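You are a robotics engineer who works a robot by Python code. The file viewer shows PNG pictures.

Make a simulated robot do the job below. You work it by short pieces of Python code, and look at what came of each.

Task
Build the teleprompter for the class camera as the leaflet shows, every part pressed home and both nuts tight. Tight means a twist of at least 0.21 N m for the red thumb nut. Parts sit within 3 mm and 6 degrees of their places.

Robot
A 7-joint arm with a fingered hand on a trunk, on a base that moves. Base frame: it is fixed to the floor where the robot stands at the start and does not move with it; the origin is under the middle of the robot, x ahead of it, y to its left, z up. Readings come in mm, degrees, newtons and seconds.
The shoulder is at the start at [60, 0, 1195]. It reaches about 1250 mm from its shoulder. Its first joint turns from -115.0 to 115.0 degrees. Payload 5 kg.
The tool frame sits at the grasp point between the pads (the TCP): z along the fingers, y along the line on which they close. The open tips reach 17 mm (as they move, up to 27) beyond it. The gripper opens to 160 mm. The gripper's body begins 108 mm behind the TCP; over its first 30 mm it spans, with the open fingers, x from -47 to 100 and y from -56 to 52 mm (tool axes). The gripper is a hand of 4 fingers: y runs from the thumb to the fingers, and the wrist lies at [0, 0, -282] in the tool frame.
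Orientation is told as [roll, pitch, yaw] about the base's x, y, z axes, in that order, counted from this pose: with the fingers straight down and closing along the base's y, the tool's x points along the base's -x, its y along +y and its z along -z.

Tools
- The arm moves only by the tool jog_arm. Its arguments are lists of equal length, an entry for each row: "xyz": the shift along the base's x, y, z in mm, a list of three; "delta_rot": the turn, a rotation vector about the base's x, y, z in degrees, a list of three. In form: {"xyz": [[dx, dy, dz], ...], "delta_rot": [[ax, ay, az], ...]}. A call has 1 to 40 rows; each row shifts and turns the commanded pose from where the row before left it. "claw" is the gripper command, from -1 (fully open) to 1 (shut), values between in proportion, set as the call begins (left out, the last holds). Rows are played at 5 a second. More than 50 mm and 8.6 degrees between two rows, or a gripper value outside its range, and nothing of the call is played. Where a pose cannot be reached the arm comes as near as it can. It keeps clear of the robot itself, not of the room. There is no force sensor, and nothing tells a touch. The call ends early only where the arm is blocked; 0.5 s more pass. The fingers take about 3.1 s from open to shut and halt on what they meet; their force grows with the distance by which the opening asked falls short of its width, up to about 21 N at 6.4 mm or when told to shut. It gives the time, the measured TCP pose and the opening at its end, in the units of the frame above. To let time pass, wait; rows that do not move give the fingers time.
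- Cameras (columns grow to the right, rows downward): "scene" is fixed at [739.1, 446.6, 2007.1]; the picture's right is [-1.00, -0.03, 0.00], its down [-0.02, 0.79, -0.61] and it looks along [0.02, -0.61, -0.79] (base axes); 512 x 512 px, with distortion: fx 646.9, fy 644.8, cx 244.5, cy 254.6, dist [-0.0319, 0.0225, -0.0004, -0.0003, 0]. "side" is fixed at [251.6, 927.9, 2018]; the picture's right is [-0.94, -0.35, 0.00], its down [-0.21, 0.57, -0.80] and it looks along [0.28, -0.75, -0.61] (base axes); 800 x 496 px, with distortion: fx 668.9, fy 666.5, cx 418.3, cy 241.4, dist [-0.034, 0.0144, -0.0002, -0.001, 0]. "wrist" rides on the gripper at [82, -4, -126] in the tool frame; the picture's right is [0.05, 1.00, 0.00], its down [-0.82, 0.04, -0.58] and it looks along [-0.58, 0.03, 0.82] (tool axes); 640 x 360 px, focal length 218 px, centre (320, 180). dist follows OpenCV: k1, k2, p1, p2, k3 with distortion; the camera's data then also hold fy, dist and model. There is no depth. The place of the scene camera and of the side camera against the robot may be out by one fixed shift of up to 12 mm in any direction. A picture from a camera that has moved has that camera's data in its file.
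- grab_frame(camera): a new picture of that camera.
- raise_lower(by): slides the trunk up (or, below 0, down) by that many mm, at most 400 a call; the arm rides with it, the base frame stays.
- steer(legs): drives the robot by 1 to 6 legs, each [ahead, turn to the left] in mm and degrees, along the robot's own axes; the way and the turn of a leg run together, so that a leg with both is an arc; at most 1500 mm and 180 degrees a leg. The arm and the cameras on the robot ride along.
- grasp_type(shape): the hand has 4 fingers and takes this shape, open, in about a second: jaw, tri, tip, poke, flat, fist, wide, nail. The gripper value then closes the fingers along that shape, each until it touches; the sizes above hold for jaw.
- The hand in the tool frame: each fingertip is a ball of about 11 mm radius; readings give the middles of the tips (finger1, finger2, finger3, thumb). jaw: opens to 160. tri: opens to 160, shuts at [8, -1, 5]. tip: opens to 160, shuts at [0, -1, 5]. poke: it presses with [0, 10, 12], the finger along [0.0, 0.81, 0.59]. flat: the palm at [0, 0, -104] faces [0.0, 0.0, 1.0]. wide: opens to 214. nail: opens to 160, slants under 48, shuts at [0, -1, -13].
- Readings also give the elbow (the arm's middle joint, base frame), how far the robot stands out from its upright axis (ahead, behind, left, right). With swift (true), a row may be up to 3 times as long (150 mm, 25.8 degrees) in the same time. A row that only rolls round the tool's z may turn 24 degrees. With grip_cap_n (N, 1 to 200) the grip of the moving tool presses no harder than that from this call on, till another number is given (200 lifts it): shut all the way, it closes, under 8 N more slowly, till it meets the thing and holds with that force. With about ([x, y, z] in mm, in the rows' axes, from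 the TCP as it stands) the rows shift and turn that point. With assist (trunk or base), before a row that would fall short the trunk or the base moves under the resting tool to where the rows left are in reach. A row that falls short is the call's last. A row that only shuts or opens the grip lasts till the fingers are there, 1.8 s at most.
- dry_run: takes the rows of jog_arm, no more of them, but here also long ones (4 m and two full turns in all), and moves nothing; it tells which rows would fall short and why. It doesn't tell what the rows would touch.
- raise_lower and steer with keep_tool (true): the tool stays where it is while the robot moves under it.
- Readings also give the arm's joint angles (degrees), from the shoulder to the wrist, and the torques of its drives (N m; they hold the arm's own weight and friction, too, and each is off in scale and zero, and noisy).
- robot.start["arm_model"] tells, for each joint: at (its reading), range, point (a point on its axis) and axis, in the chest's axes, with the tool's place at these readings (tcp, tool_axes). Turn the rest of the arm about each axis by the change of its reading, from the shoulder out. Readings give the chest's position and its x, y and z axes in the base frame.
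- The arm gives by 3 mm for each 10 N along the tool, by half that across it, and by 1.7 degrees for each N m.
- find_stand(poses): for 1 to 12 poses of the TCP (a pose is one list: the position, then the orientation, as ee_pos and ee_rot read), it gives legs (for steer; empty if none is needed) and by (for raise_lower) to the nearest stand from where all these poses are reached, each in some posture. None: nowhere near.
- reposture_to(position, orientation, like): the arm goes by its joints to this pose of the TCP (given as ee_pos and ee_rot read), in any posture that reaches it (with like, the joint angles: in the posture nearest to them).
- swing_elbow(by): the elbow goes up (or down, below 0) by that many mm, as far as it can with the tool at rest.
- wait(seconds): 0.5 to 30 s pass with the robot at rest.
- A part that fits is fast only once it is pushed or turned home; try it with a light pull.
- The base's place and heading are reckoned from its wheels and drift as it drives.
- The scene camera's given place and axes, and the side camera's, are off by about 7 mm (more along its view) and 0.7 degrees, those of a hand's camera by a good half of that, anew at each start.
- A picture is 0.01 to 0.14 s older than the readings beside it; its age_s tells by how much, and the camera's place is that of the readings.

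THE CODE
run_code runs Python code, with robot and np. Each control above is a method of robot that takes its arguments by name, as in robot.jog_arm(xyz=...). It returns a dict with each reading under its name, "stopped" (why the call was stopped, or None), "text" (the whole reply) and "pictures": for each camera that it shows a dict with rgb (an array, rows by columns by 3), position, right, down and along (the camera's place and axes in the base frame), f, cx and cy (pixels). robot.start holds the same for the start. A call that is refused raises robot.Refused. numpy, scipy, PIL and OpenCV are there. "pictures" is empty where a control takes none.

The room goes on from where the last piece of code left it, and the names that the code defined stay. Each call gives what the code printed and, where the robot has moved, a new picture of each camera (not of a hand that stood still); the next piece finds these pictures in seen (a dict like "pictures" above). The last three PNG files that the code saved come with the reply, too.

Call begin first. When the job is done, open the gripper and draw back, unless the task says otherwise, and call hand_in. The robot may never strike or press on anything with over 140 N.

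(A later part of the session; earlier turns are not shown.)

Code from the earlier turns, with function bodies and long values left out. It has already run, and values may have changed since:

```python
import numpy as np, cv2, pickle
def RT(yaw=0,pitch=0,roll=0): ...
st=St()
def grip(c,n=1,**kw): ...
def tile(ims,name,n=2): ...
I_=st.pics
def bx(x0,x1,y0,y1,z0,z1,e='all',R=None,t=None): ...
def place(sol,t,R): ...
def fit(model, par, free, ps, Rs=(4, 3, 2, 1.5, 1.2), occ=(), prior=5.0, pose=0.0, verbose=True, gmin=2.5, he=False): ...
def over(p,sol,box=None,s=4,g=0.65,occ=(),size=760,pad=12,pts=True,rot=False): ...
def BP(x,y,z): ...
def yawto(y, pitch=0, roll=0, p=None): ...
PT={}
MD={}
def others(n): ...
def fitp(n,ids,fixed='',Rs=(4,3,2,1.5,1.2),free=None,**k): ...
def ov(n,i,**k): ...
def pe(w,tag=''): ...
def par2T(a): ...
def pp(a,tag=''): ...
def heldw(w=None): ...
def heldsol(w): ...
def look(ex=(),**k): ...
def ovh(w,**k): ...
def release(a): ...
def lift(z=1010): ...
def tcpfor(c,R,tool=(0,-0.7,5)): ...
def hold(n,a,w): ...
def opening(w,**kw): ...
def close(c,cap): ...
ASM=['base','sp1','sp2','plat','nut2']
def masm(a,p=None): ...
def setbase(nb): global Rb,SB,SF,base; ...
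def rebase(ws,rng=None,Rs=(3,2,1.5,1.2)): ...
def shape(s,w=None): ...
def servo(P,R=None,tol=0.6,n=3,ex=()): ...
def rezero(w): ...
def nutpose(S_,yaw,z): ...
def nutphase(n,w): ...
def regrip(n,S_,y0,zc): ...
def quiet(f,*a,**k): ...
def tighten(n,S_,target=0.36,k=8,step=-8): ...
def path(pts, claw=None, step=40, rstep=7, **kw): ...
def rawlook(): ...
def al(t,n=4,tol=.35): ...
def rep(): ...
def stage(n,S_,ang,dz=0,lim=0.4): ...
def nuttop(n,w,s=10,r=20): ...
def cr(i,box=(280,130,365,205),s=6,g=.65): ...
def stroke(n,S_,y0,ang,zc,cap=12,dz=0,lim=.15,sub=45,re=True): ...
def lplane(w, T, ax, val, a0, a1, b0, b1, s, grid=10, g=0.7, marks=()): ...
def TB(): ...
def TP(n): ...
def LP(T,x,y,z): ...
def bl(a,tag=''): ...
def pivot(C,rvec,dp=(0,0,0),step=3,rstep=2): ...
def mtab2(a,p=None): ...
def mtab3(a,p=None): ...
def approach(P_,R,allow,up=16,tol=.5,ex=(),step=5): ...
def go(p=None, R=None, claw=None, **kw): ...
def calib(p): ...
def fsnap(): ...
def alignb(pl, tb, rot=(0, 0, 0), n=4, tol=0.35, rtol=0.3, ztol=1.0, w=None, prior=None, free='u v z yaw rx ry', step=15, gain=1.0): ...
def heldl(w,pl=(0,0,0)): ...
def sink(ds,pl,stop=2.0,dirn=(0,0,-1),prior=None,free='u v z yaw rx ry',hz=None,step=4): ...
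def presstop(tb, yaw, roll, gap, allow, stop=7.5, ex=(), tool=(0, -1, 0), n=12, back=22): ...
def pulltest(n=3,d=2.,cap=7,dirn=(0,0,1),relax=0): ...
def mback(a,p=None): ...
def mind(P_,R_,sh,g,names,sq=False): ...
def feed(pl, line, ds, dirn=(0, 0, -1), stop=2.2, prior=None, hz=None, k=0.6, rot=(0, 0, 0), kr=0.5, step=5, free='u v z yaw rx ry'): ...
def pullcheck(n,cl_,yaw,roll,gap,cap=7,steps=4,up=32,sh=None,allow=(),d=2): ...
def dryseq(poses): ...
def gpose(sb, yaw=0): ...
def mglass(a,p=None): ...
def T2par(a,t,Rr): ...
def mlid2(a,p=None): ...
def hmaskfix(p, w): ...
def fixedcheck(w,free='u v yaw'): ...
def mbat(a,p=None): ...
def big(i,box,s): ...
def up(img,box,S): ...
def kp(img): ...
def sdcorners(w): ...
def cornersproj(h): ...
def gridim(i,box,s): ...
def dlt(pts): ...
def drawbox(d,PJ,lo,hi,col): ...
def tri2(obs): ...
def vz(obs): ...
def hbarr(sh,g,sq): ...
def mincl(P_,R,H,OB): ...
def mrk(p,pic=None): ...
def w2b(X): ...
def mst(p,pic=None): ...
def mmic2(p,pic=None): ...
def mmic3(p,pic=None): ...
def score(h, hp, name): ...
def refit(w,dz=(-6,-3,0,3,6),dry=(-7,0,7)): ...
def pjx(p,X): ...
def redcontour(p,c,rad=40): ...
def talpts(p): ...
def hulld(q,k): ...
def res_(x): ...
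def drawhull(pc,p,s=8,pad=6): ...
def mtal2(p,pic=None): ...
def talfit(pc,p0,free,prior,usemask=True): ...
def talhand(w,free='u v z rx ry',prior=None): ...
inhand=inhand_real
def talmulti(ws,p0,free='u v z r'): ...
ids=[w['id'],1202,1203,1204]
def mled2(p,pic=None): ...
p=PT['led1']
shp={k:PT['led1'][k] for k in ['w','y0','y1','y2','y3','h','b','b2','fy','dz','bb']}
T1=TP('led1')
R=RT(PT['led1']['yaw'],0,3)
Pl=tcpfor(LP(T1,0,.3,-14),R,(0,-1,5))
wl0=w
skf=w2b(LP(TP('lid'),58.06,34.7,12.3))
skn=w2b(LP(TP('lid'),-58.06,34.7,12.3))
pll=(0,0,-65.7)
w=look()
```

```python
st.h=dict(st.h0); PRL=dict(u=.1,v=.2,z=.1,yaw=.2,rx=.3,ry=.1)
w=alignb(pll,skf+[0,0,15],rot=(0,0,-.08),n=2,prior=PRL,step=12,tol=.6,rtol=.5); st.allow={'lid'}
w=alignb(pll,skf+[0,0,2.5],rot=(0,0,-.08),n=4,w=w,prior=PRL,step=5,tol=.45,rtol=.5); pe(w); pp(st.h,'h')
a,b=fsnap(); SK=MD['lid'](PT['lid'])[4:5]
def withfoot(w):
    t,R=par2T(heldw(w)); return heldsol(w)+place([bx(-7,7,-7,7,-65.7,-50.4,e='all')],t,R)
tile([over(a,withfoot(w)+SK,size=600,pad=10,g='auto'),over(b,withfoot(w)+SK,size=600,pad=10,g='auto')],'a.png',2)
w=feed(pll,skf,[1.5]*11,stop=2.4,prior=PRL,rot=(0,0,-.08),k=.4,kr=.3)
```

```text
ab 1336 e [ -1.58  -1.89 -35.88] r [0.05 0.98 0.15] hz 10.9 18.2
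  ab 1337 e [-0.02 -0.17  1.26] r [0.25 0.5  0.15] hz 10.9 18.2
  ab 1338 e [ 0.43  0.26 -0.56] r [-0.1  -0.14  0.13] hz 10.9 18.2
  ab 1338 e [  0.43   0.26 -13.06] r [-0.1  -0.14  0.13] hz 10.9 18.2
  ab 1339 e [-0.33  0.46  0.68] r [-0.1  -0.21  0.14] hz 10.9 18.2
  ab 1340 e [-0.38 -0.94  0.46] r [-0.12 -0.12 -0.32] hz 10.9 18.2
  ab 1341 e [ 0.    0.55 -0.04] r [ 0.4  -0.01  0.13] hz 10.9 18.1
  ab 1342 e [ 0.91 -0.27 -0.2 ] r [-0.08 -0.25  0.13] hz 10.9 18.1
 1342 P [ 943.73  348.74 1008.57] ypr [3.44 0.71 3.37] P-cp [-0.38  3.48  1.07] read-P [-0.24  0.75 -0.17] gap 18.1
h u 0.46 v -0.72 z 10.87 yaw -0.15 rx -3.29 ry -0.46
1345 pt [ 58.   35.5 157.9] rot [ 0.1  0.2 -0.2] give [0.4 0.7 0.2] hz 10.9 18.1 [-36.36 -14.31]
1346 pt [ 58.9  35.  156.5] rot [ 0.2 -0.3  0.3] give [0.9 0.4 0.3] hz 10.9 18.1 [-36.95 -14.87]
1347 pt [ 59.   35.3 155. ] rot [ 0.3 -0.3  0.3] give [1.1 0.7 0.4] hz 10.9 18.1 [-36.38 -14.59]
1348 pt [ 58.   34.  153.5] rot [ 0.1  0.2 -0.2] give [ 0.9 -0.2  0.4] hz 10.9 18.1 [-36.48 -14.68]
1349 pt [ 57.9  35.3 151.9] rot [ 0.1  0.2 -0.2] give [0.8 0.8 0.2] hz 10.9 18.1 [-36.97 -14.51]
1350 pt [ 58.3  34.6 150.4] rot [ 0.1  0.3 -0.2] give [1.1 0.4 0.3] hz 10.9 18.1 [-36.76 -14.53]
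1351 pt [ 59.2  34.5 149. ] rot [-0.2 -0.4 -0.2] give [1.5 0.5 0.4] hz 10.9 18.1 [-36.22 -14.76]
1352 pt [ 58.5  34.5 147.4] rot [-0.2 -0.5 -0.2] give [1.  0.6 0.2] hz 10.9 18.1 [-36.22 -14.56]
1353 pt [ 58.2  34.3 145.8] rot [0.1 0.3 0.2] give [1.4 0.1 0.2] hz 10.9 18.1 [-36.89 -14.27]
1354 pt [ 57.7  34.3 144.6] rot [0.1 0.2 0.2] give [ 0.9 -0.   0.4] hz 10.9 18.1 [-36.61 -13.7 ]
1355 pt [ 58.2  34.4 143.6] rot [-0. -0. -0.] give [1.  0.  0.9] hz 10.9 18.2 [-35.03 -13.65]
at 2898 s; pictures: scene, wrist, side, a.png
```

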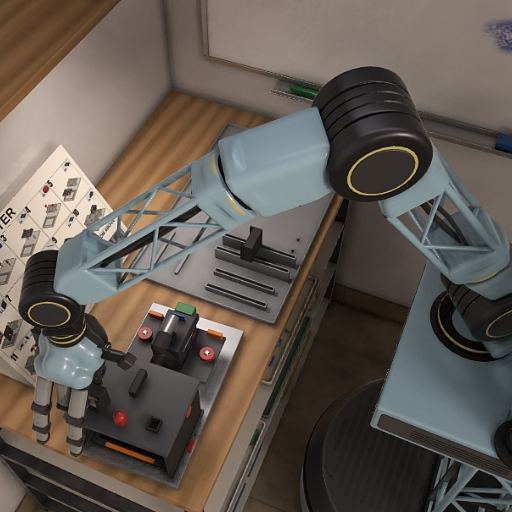

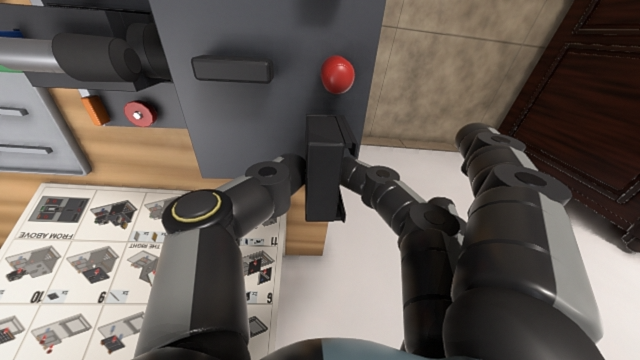

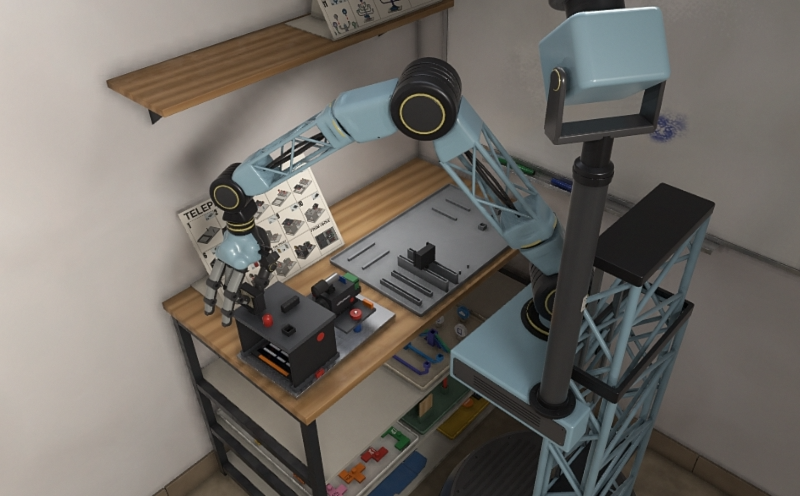

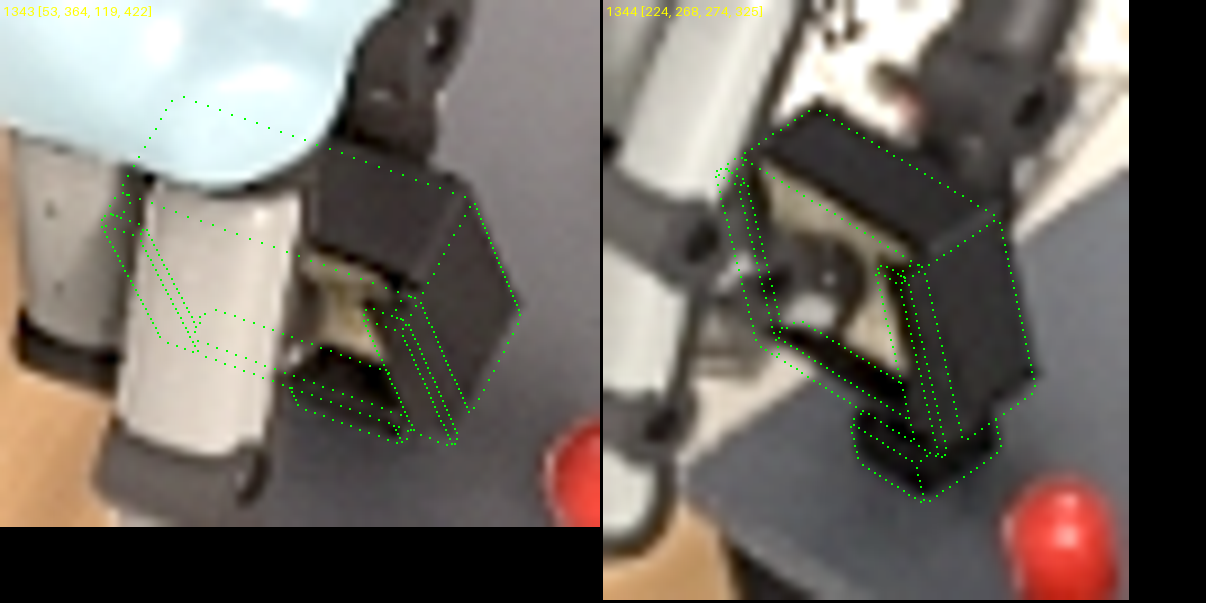

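```python
def pushpull(pl,prior,gmax=5.5,gmin=-2.2,zoff=None):
    e0=st.e0.copy()
    def rep_(w):
        inhand(w,prior=prior,verbose=False,Rs=(2,1.5,1.2)); l,r=heldl(w,pl); g=TB()[1].T@(w['P']-st.cp-e0); print(w['id'],l.round(1),r.round(1),g.round(1),'hz %.1f'%st.h['z'],st.gap,st.tq[[1,3]]); return l,g
    ws=[]
    for i in range(8):
        go(st.cp+[0,0,-1.4],step=3); w=look(); l,g=rep_(w); ws.append(w)
        if g[2]>gmax: break
    go(st.cp+[0,0,max(g[2]-1,0)],step=3); w=look(); l0,g=rep_(w); ws.append(w)
    for i in range(4):
        go(st.cp+[0,0,1.3],step=3); w=look(); l,g=rep_(w)
        if g[2]<gmin or l[2]>l0[2]+2.5: break
    ws.append(w); st.w=w; return ws,g
ws,g=pushpull(pll,PRL)
tile([cr(x,(290,100,370,230),4) for x in [wl0]+ws[-3:]],'a.png',4)
```

```text
1356 [ 58.6  34.4 143.5] [-0.  -0.  -0.1] [1.5 0.  2.2] hz 10.9 18.2 [-34.13 -11.75]
1357 [ 58.7  34.5 143.3] [ 0.  -0.1 -0.1] [ 1.5 -0.   3.5] hz 10.9 18.1 [-32.41 -11.47]
1358 [ 58.5  34.5 143.3] [ 0.2 -0.1 -0.1] [ 1.3 -0.1  4.8] hz 10.9 18.2 [-31.88 -10.44]
1359 [ 58.7  34.5 142.8] [ 0.2 -0.1 -0.1] [ 1.5 -0.2  5.7] hz 10.9 18.6 [-28.57  -8.76]
1360 [ 58.5  34.5 143.3] [ 0.1  0.  -0.1] [ 1.4 -0.1  1.5] hz 10.9 18.4 [-35.37 -12.59]
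1361 [ 58.4  34.4 143.5] [ 0.   0.  -0.1] [ 1.3 -0.   0.4] hz 10.9 18.2 [-36.28 -12.69]
1362 [ 58.6  34.4 143.8] [-0.1  0.1 -0.1] [ 1.6  0.1 -0.6] hz 10.9 18.1 [-38.19 -15.2 ]
1363 [ 58.4  34.4 144.1] [-0.   0.1 -0.1] [ 1.4  0.1 -1.6] hz 10.9 18.0 [-40.42 -16.36]
1364 [ 57.7  34.  146.4] [-0.1  0.  -0.1] [ 0.6 -0.3 -0.6] hz 10.9 18.1 [-36.75 -14.57]
at 2906 s; pictures: scene, wrist, side, a.png
```

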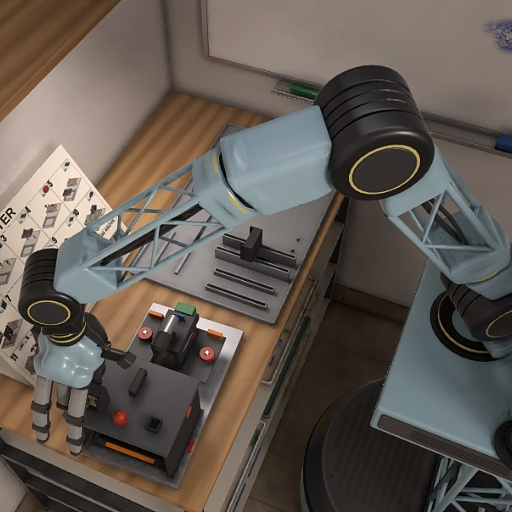

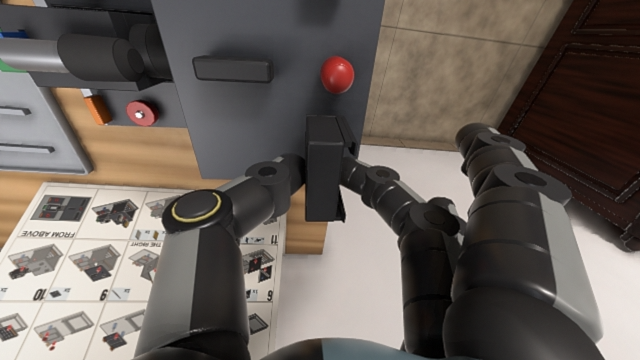

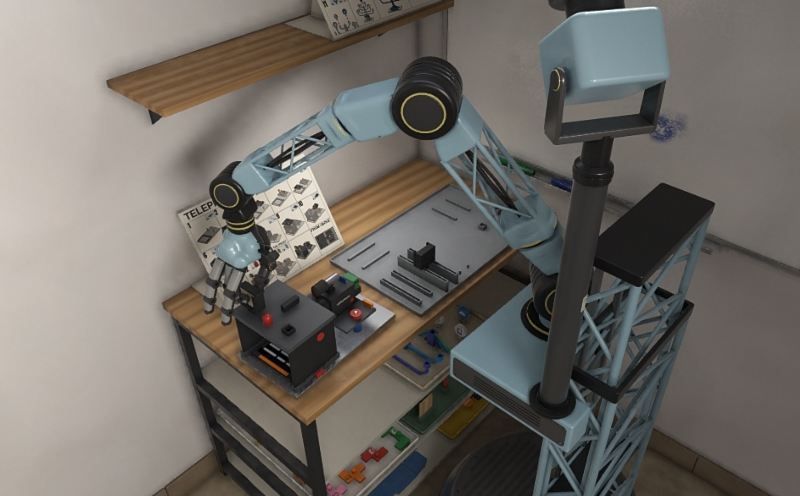

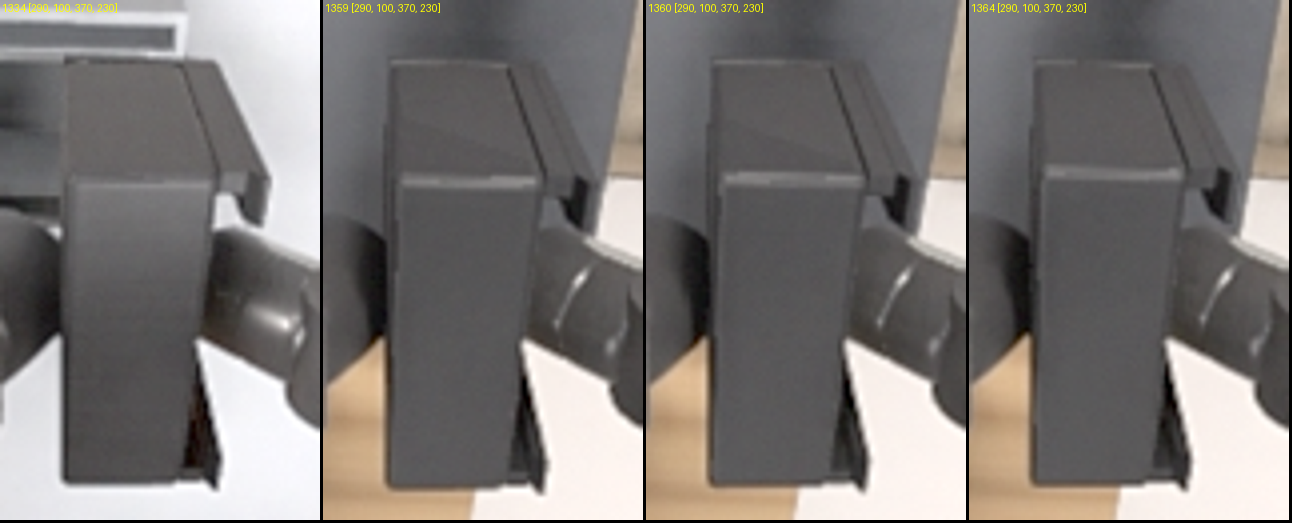

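```python
def rep2(pl,prior):
    w=look(); inhand(w,prior=prior,verbose=False,Rs=(2,1.5,1.2)); l,r=heldl(w,pl); g=TB()[1].T@(w['P']-st.cp-st.e0); print(w['id'],l.round(1),r.round(1),g.round(1),st.gap,st.tq[[1,3]]); return w,l,g
for i in range(9):
    go(st.cp+[0,0,-1.5],step=3); w,l,g=rep2(pll,PRL)
    if g[2]>6: break
go(st.cp+[0,0,g[2]-1.2],step=3); w,l,g=rep2(pll,PRL)
for i in range(3):
    if g[2]<-.45: break
    go(st.cp+[0,0,1.1],step=3); w,l,g=rep2(pll,PRL)
```

```text
1365 [ 58.2  34.4 144.7] [-0.1  0.  -0.1] [ 1.1  0.1 -0.8] 18.1 [-37.34 -15.41]
1366 [ 58.2  34.6 143.6] [-0.1  0.1 -0. ] [ 1.1  0.3 -0.3] 18.1 [-36.56 -14.26]
1367 [ 58.2  34.6 143.4] [-0.   0.1 -0. ] [1.1 0.2 0.9] 17.9 [-34.76 -12.71]
1368 [ 58.4  34.6 143. ] [ 0.1 -0.  -0.1] [1.2 0.1 2. ] 18.0 [-32.89 -12.  ]
1369 [ 58.7  34.6 142.7] [ 0.1 -0.  -0.1] [1.6 0.  3.2] 18.3 [-31.32 -10.33]
1370 [ 58.7  34.7 142.5] [ 0.1 -0.  -0.1] [1.6 0.  4.5] 18.4 [-30.26  -9.7 ]
1371 [ 58.8  34.6 142.3] [ 0.1 -0.1 -0.2] [ 1.6 -0.1  5.8] 18.7 [-27.99  -9.46]
1372 [ 58.7  34.6 142.3] [ 0.2 -0.1 -0.2] [ 1.5 -0.1  7.3] 18.9 [-26.78  -8.63]
1373 [ 58.7  34.6 142.6] [ 0.1  0.  -0.2] [1.6 0.  1.5] 18.6 [-33.64 -12.25]
1374 [ 58.7  34.6 142.5] [ 0.1  0.  -0.2] [1.6 0.  0.4] 18.6 [-33.84 -11.7 ]
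1375 [ 58.7  34.5 143. ] [-0.1  0.1 -0.1] [ 1.7  0.1 -0.2] 18.6 [-36.69 -14.74]
1376 [ 58.2  34.5 143.4] [-0.1  0.  -0.1] [ 1.2  0.1 -1. ] 18.6 [-36.49 -14.04]
at 2917 s; pictures: scene, wrist, side
```

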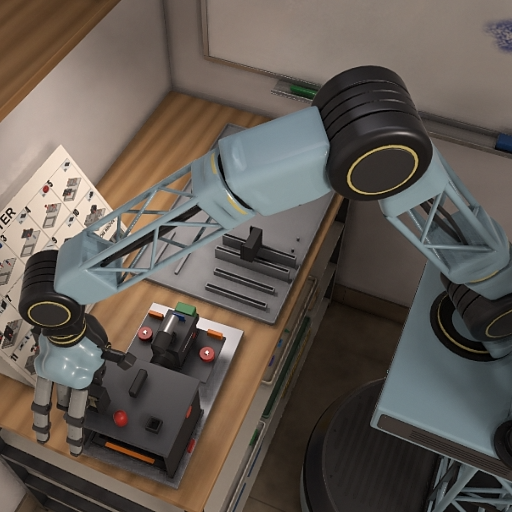

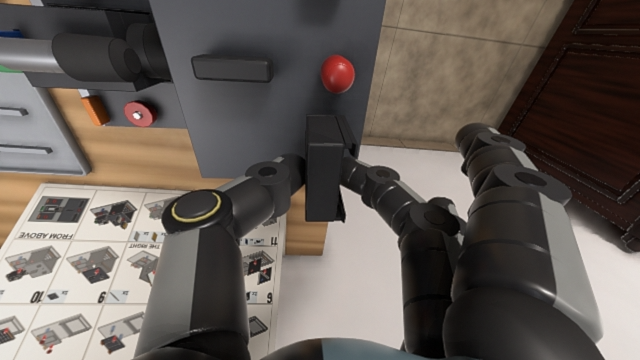

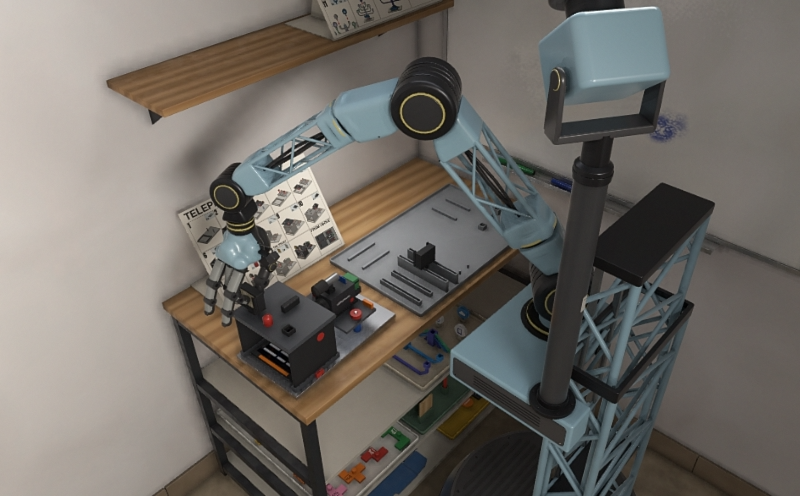

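```python
go(st.cp+[0,0,1.1],step=3); w,l,g=rep2(pll,PRL)
if st.tq[1]>-37.8 and l[2]<144.2: go(st.cp+[0,0,.8],step=3); w,l,g=rep2(pll,PRL)
for i in range(4):
    go(st.cp+[0,0,-1.7],step=3); w,l,g=rep2(pll,PRL)
    if g[2]>3.5: break
go(st.cp+[0,0,g[2]-.5],step=3); w,l,g=rep2(pll,PRL)
a=heldw(w); opening(32,grip_cap_n=200); release(a); ASM.append('led1'); st.allow={'led1'}
go(st.cp+[0,0,40],step=10); st.allow=set(); w=look(['led1']); idL1=[w['id']]; st.cp=w['P'].copy()
yawto(-45,0,0,BP(45,40,255)); w=look(['led1']); idL1.append(w['id'])
opening(80); yawto(-87,0,0,BP(58,20,255)); w=look(['led1']); idL1.append(w['id'])
go(BP(58,-25,250)); w=look(['led1']); idL1.append(w['id'])
fitp('led1',idL1,free='u v z yaw rx ry',Rs=(3,2,1.5,1.2)); print(bl(PT['led1']))
tile([ov('led1',i,size=600,pad=6) for i in idL1],'a.png',2)
```

```text
1377 [ 58.1  34.4 144.5] [-0.1  0.  -0.1] [ 1.   0.  -0.9] 18.6 [-36.82 -14.91]
1378 [ 58.2  34.5 144.1] [-0.1  0.  -0.1] [1.1 0.1 0.3] 18.6 [-37.24 -15.2 ]
1379 [ 58.3  34.4 143.4] [ 0.   0.  -0.1] [ 1.2 -0.   1.3] 18.6 [-35.98 -13.28]
1380 [ 58.4  34.5 143. ] [ 0.   0.  -0.1] [1.3 0.  2.7] 18.6 [-33.35 -12.48]
1381 [ 58.5  34.6 142.4] [ 0.1 -0.1 -0.1] [1.3 0.1 3.8] 18.5 [-30.51 -10.44]
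1382 [ 58.3  34.6 143.1] [ 0.   0.1 -0.1] [1.3 0.1 1.1] 18.5 [-33.93 -13.25]
led1 fit n=677 med|e|=0.34 in=0.57: u 944.77(0.08), v 347.65(0.05), z 1004.33(0.19), yaw 3.15(0.10), rx 0.32(0.12), ry -0.40(0.20)
 local [ 57.95  34.99 209.79] rot [ 0.3  -0.42 -0.33]
(array([ 57.95,  34.99, 209.79]), array([ 0.3 , -0.42, -0.33]))
at 2934 s; pictures: scene, wrist, side, a.png
```

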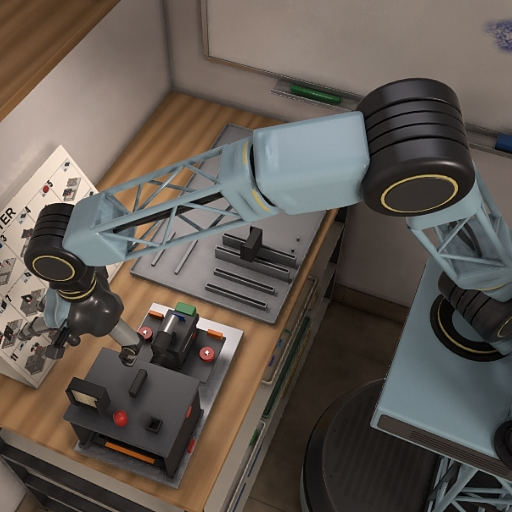

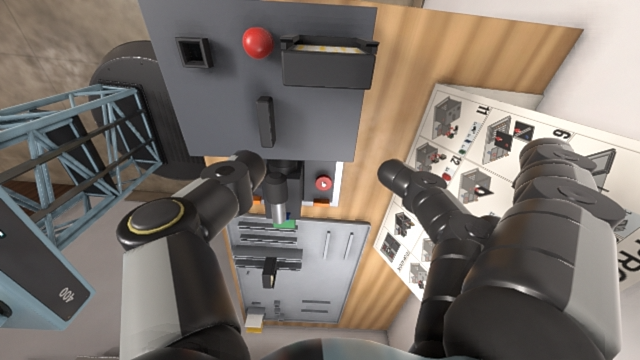

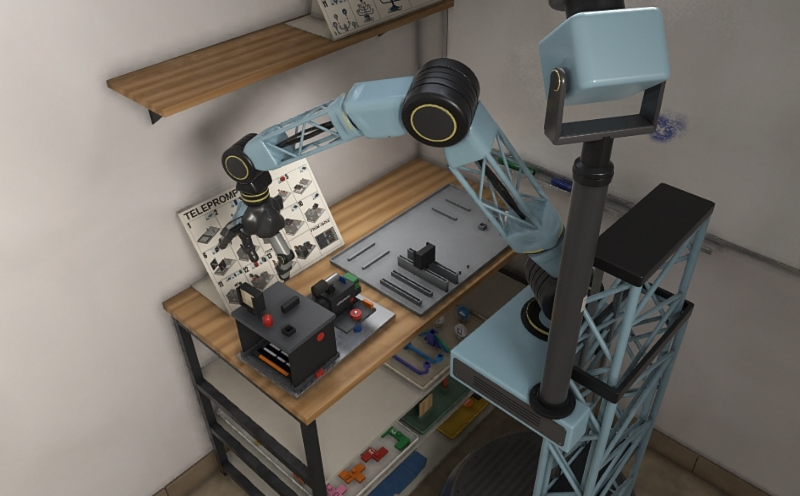

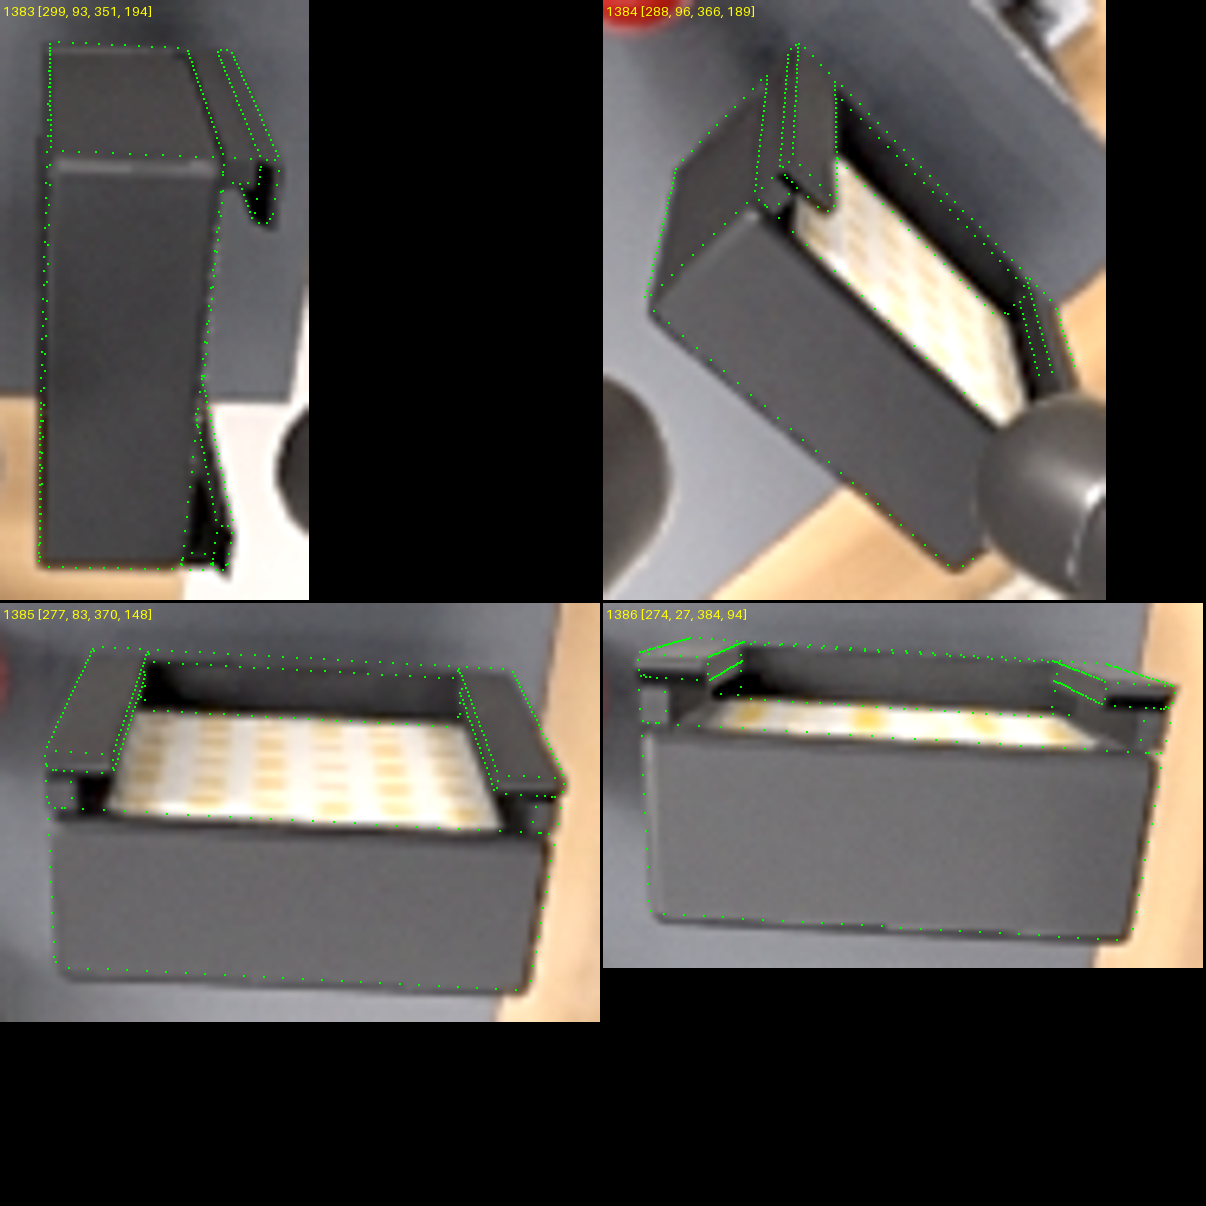

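```python
def softpull(n,c,R,gap,cap=2,dz=6,free='u v z',up=25,allow=(),ex=()):
    P_=tcpfor(c,R,(0,-1,5)); w=approach(P_,R,{n,*allow},up=up,ex=[n,*ex]); close(0,cap); robot.wait(seconds=.5); w0=look([n,*ex]); e0=w0['P']-st.cp; t0=st.tq[1]; print('gap',st.gap,'tq',t0)
    ws=[w0]
    for i in range(3):
        go(st.cp+[0,0,dz/3],step=2); w=look([n,*ex]); ws.append(w); print('  up',(w['P']-w0['P']).round(1),'give',(w['P']-st.cp-e0).round(1),'dtq %.1f'%(st.tq[1]-t0),st.gap)
    return ws
opening(31); T1=TP('led1'); R=RT(PT['led1']['yaw'],0,3); yawto(PT['led1']['yaw'],0,3,LP(T1,0,0,45))
ws=softpull('led1',LP(T1,0,.3,-12),R,31)
tile([ov('led1',x,size=600,pad=8) for x in [ws[0],ws[-1]]]+[cr(x,(290,100,370,230),4) for x in [ws[0],ws[-1]]],'a.png',4)
```

```text
servo 1387 [  0.3    1.1  -26.53] [0.25 0.21 0.22]
  servo 1388 [ 1.24  0.63 -0.34] [-0.18  0.09 -0.29]
  servo 1389 [-0.26  0.08  0.21] [-0.11  0.01  0.3 ]
 1391 P [945.41 348.5  997.56] ypr [2.91 0.04 3.13] P-cp [-0.31 -0.28 -0.11] read-P [0.34 0.71 0.94] gap 30.0
miss [-0.62  0.25 -0.18]
gap 16.7 tq -35.5
  up [-0.   0.   1.2] give [-0.   0.  -0.8] dtq -2.0 16.6
  up [-0.4  0.2  2.1] give [-0.4  0.2 -1.9] dtq -1.5 16.1
  up [-0.7  0.   4.8] give [-0.7  0.  -1.2] dtq -1.4 16.1
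at 2951 s; pictures: scene, wrist, side, a.png
```

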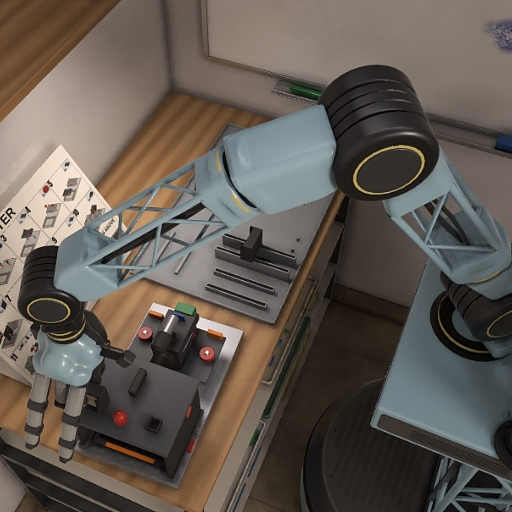

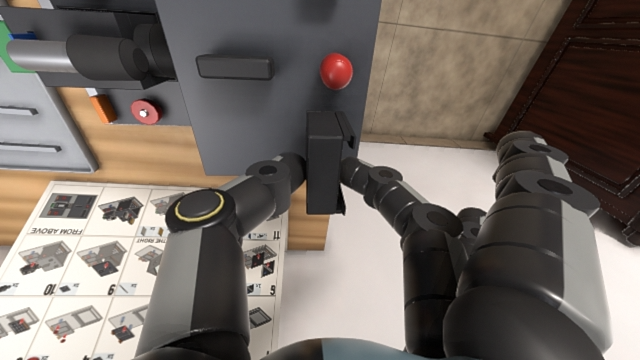

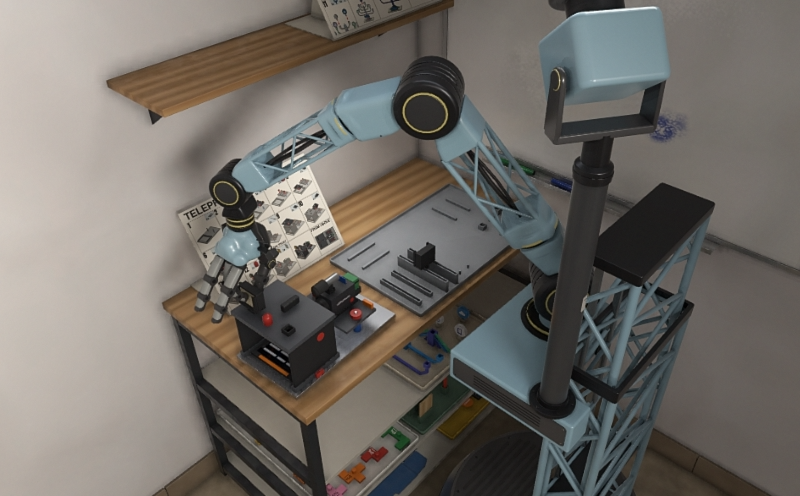

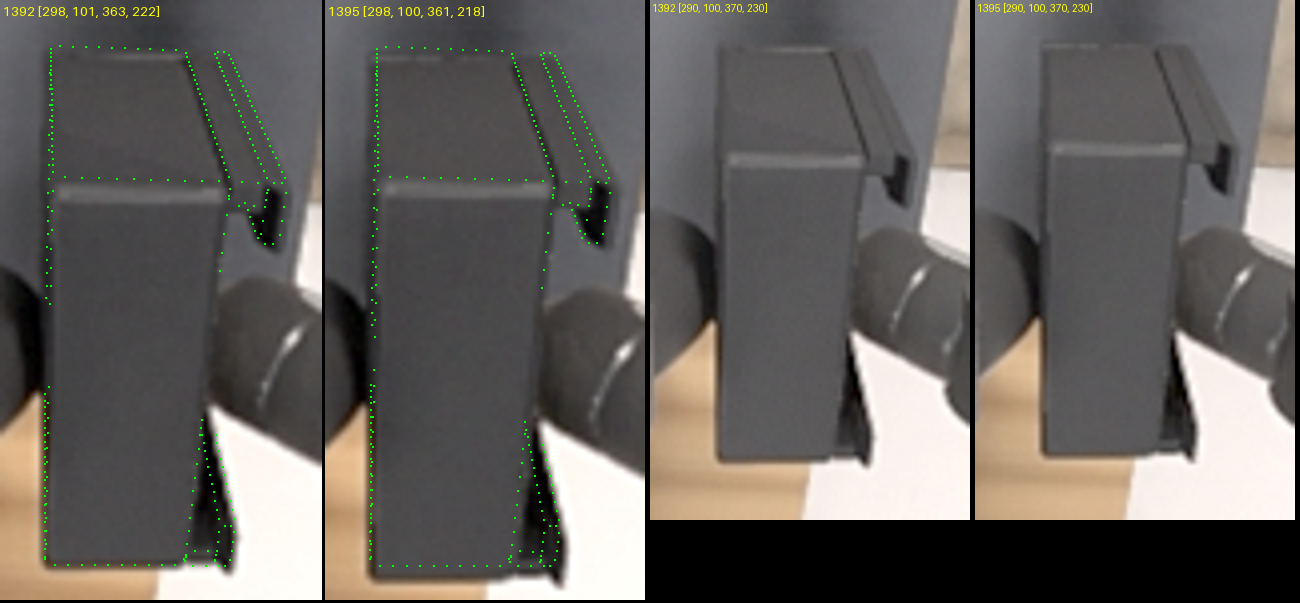

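```python
go(st.cp+[0,0,-6.5],step=2); opening(31,grip_cap_n=200); go(st.cp+[0,0,38],step=10); w=look(['led1']); st.cp=w['P'].copy()
def ledfit(n,ws,free='u v z rx ry'):
    p=fit(MD[n],PT[n],free,ws,Rs=(3,2,1.5,1.2),occ=others(n),verbose=False); l,r=bl(p); return p
ledfit('led1',[w]); st.allow={'led1'}
w=presstop((58.1,34.7,209.8),0,4.5,3,{'led1'},stop=5,ex=['led1'],tool=(0,-1.3,0),n=12)
opening(31,grip_cap_n=200); w=look(['led1']); ledfit('led1',[w])
ws=softpull('led1',LP(T1,0,.3,-12),R,31)
tile([cr(x,(290,100,370,230),4) for x in ws],'a.png',4)
```

```text
local [ 56.99  34.54 213.34] rot [-0.84  2.1  -0.33]
  servo 1397 [  0.13  -0.14 -15.83] [0.26 0.13 0.05]
  servo 1398 [ 0.58 -0.34 -0.21] [0.24 0.13 0.01]
  servo 1399 [-0.25  0.48  0.26] [-0.2  -0.09 -0.02]
1401 P [ 945.78  347.44 1025.11] give 0.4 tips [1.1 5.5 5.7] [ -0.1 -11.1   3.9] tq [-35.02 -14.56]
1402 P [ 945.45  347.28 1024.75] give 1.7 tips [1.1 5.5 5.7] [  0.6 -10.9   3.7] tq [-33.35 -13.  ]
1403 P [ 945.51  347.45 1024.52] give 3.2 tips [1.1 5.5 5.7] [  0.4 -12.    3.6] tq [-30.74 -12.14]
1404 P [ 945.64  347.51 1024.44] give 4.8 tips [1.1 5.5 5.7] [  0.4 -12.    3.6] tq [-27.54 -10.28]
1405 P [ 945.47  347.56 1024.26] give 6.3 tips [1.1 5.5 5.7] [  0.4 -12.    3.6] tq [-26.59  -7.76]
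 local [ 58.04  34.87 210.27] rot [ 0.98 -0.23 -0.33]
  servo 1407 [  0.26   1.62 -16.88] [-1.79 -0.03 -0.28]
  servo 1408 [-0.49  0.71  0.48] [-0.    0.04  0.19]
  servo 1409 [ 0.19 -0.86 -0.68] [-0.02  0.04  0.11]
 1411 P [944.77 349.29 997.9 ] ypr [ 3.   -0.02  3.05] P-cp [ 0.55 -0.27  0.76] read-P [0.86 0.73 0.4 ] gap 30.2
miss [ 0.03 -0.54 -0.53]
gap 18.0 tq -36.03
  up [ 0.  -0.1  0.5] give [ 0.  -0.1 -1.5] dtq -1.3 18.0
  up [-0.5  0.2  2.6] give [-0.5  0.2 -1.4] dtq -0.8 18.0
  up [-0.2  0.1  3.7] give [-0.2  0.1 -2.3] dtq -1.0 18.0
at 2985 s; pictures: scene, wrist, side, a.png
```

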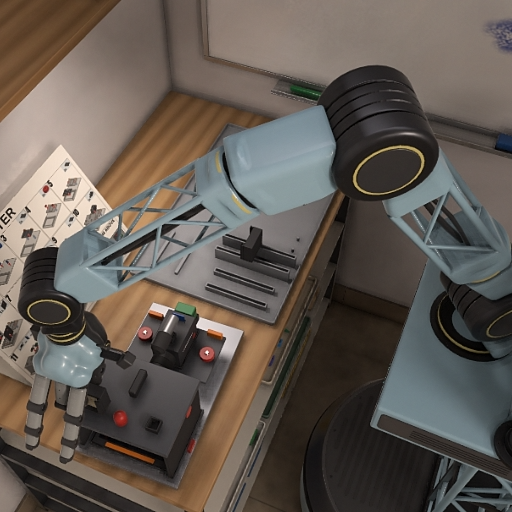

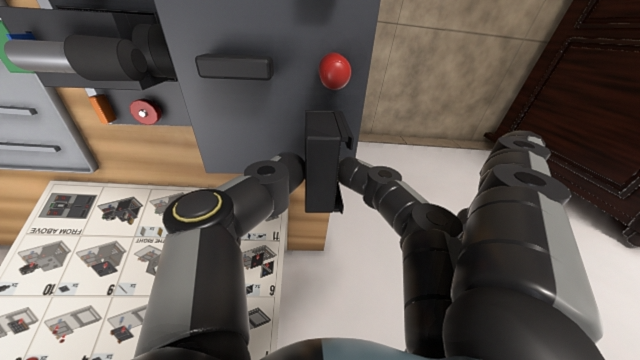

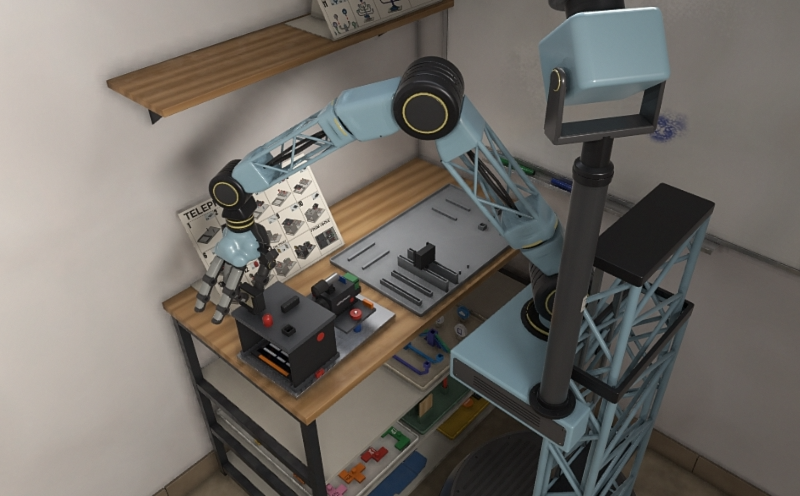

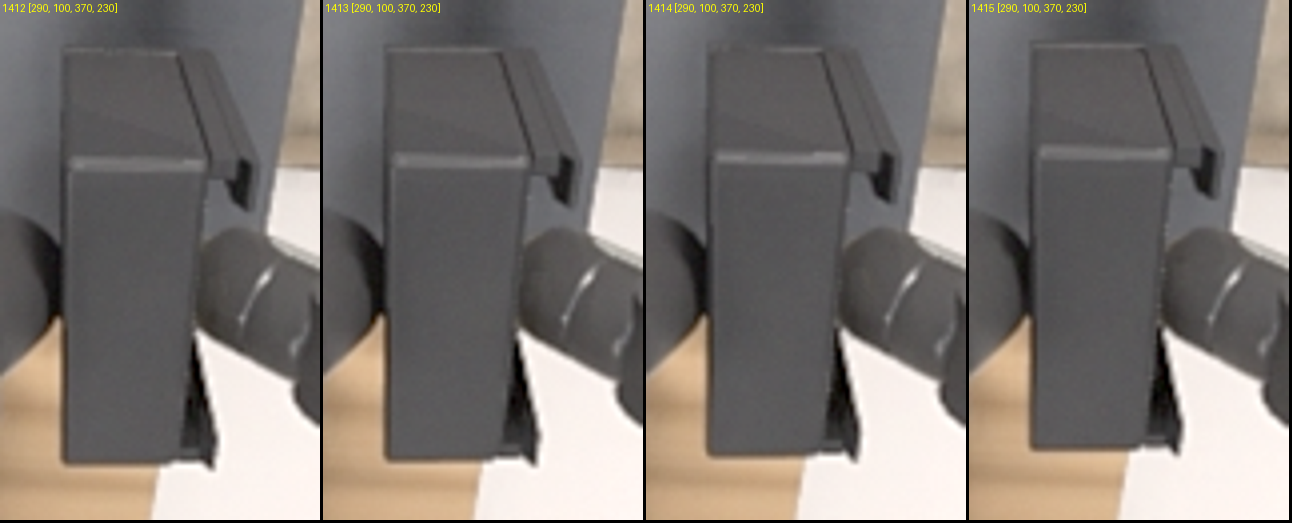

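```python
grip(1,grip_cap_n=4); robot.wait(seconds=.5); w0=look(['led1']); e0=w0['P']-st.cp; t0=st.tq[1]; ws=[w0]
for i in range(3):
    go(st.cp+[0,0,1.2],step=2); w=look(['led1']); ws.append(w); print('  up',(w['P']-w0['P']).round(1),'give',(w['P']-st.cp-e0).round(1),'dtq %.1f'%(st.tq[1]-t0),st.gap)
def edgerows(x,col=(312,335)):
    g=x['rgb'][100:225,col[0]:col[1]].astype(float).mean((1,2)); d=np.diff(g); i=np.argmax(d[100:])+100; s=d[i-1:i+2]; return 100.5+i+(s[2]-s[0])/s.sum()
for x in ws+[I_[i] for i in (1412,1413,1414,1415,1392,1393,1394,1395)]:
    q=pjx(x,LP(T1,30.9,0,0)[None])[0]; print(x['id'],'far edge seen-model %.2f'%(edgerows(x)-q[1]),'hand z %.1f'%x['P'][2])
tile([cr(x,(290,100,370,230),4) for x in ws],'a.png',4)
```

```text
up [-0.2  0.1  1.3] give [-0.2  0.1  0.1] dtq -0.0 18.3
  up [-0.7  1.   3.3] give [-0.7  1.   0.9] dtq -0.1 18.3
  up [-1.1  1.2  4.5] give [-1.1  1.2  0.9] dtq -0.1 18.3
1416 far edge seen-model 0.60 hand z 1001.6
1417 far edge seen-model 1.66 hand z 1002.9
1418 far edge seen-model 2.83 hand z 1004.9
1419 far edge seen-model 3.55 hand z 1006.1
1412 far edge seen-model 0.95 hand z 998.0
1413 far edge seen-model 0.45 hand z 998.5
1414 far edge seen-model 0.84 hand z 1000.6
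1415 far edge seen-model 0.56 hand z 1001.7
1392 far edge seen-model 0.75 hand z 997.9
1393 far edge seen-model 1.34 hand z 999.1
1394 far edge seen-model 1.67 hand z 1000.0
1395 far edge seen-model 3.20 hand z 1002.6
at 2989 s; pictures: scene, wrist, side, a.png
```

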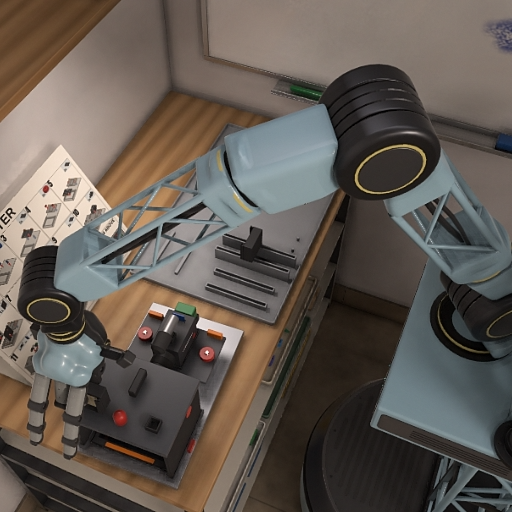

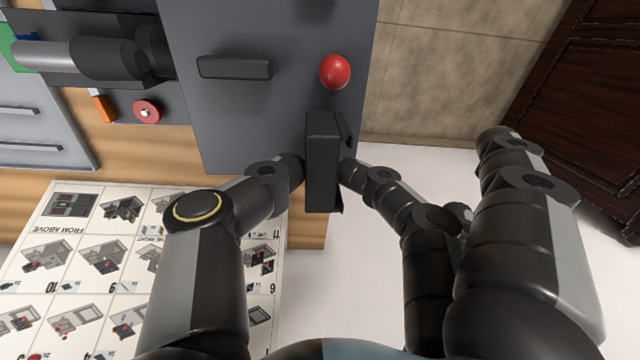

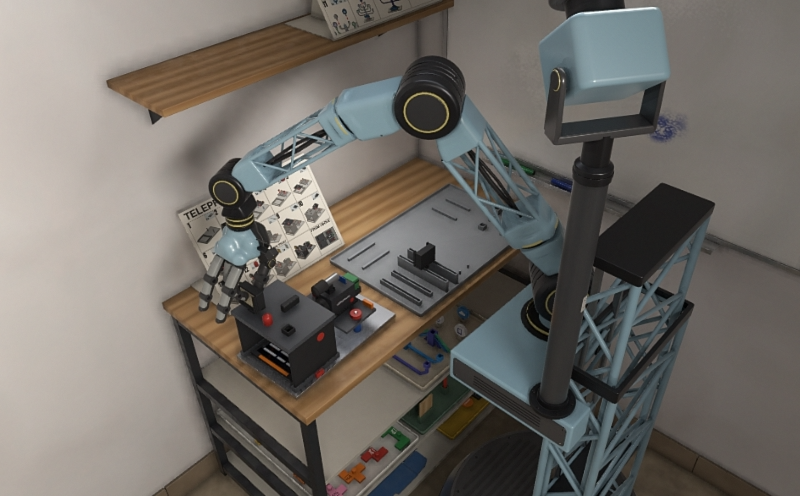

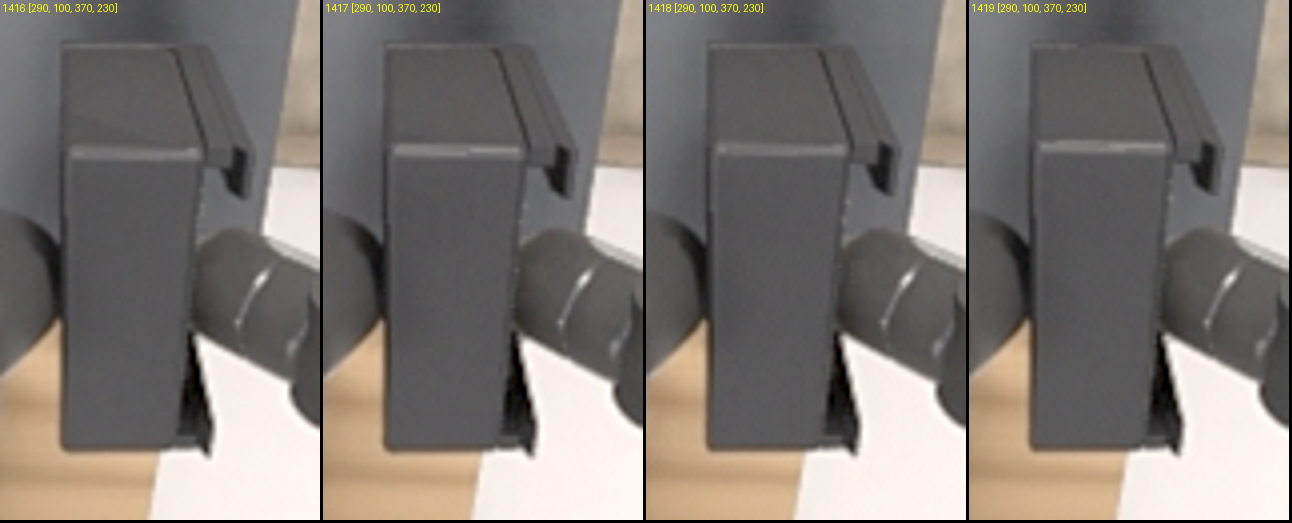

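```python
go(st.cp+[0,0,-5.5],step=2); opening(31,grip_cap_n=200); go(st.cp+[0,0,38],step=10); w=look(['led1']); st.cp=w['P'].copy(); st.allow={'led1'}
w=presstop((58.1,34.7,209.8),0,4.5,3,{'led1'},stop=11.5,ex=['led1'],tool=(0,-1.3,0),n=14,back=26)
opening(31,grip_cap_n=200); w=look(['led1']); ledfit('led1',[w])
ws=softpull('led1',LP(T1,0,.3,-12),R,31,cap=4.5,dz=4.5)
for x in ws:
    q=pjx(x,LP(T1,30.9,0,0)[None])[0]; print(x['id'],'far edge seen-model %.2f'%(edgerows(x)-q[1]),'hand z %.1f'%x['P'][2])
```

```text
servo 1421 [  0.    -0.33 -15.54] [0.39 0.24 0.05]
  servo 1422 [ 0.36  0.04 -0.71] [-0.02  0.02  0.06]
  servo 1423 [ 0.4  -0.1   0.17] [-0.07 -0.    0.02]
1425 P [ 945.14  348.64 1026.17] give 1.3 tips [-0.2  9.1  6.6] [ 0.1 -8.5  2.7] tq [-32.79 -13.85]
1426 P [ 945.19  348.39 1026.18] give 3.0 tips [-0.2  9.1  6.6] [ 0.1 -8.5  2.7] tq [-30.72 -12.48]
1427 P [ 945.24  348.09 1025.78] give 4.3 tips [-0.2  9.1  6.6] [ 0.1 -8.5  2.7] tq [-28.01 -10.89]
1428 P [ 945.14  347.72 1025.61] give 5.8 tips [-0.2  9.1  6.6] [ 0.6 -7.2  2.3] tq [-26.61  -8.94]
1429 P [ 945.22  347.74 1025.41] give 7.3 tips [-0.2  9.1  6.6] [ 0.6 -7.2  2.3] tq [-24.67  -8.52]
1430 P [ 945.18  347.09 1025.2 ] give 8.8 tips [-0.2  9.1  6.6] [ 0.6 -7.2  2.3] tq [-22.52  -6.24]
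1431 P [ 945.18  346.89 1025.  ] give 10.3 tips [-0.2  9.1  6.6] [-0.2 -6.7  2. ] tq [-19.87  -4.92]
1432 P [ 945.29  346.82 1024.89] give 11.9 tips [-0.2  9.1  6.6] [-0.2 -6.7  2. ] tq [-18.68  -4.77]
 local [ 57.44  34.88 212.19] rot [-0.47  1.17 -0.33]
  servo 1434 [  0.16   0.11 -16.15] [-1.58 -0.12 -0.29]
  servo 1435 [-0.28  0.35  0.23] [-0.32  0.42  0.22]
  servo 1436 [-0.21  0.32  0.19] [-0.14 -0.12 -0.3 ]
 1438 P [944.59 348.53 997.78] ypr [3.42 0.08 3.2 ] P-cp [-0.09  0.46 -0.41] read-P [-1.13  0.72  0.42] gap 30.2
miss [ 0.2   0.21 -0.41]
gap 18.1 tq -35.97
  up [-0.   0.1  0.7] give [-0.   0.1 -0.8] dtq -1.3 17.6
  up [-0.6 -0.3  1.6] give [-0.6 -0.3 -1.4] dtq -0.8 17.5
  up [-0.8 -0.2  2.7] give [-0.8 -0.2 -1.8] dtq -1.8 17.3
1439 far edge seen-model 0.74 hand z 997.5
1440 far edge seen-model 1.04 hand z 998.2
1441 far edge seen-model 1.58 hand z 999.1
1442 far edge seen-model 2.30 hand z 1000.3
at 3025 s; pictures: scene, wrist, side
```

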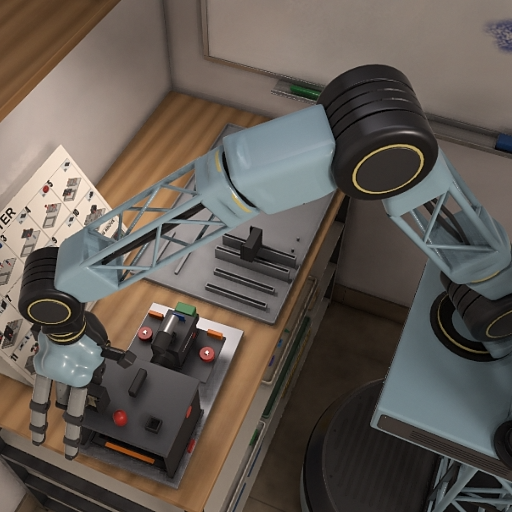

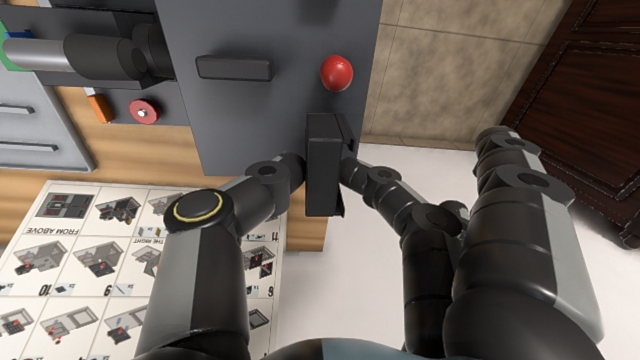

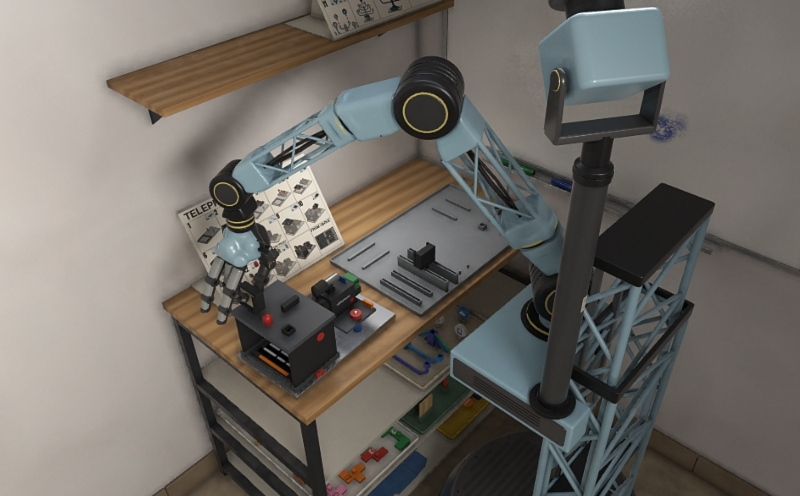

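```python
go(st.cp+[0,0,-7],step=2); opening(31,grip_cap_n=200); go(st.cp+[0,0,45],step=10); st.allow=set()
lift(1070); go([1000,0,1060]); yawto(-90,0,0,[980,-120,960]); opening(60); yawto(-180,0,0,[960,-163,900]); w=look(); st.cp=w['P'].copy(); ids2=[w['id']]
go([965,-163,865],RT(-180,20,0)); w=look(); ids2.append(w['id']); pe(w)
def mledf(p,pic=None):
    t,R=par2T(p); return mled2(p)[:-1]+place([bx(-7,7,-7,7,-p.get('fh',65.7),-p['h'],e='all')],t,R)
tile([over(dict(I_[i],mask=np.zeros((360,640),np.uint8)),mledf(PT['led2']),size=650,pad=14,g='auto') for i in ids2],'a.png',2)
```

```text
1444 P [ 964.31 -162.68  864.22] ypr [179.9   19.73  -0.29] P-cp [-0.69  0.32 -0.78] read-P [-0.1   1.43 -0.02] gap 58.7
at 3042 s; pictures: scene, wrist, side, a.png
```

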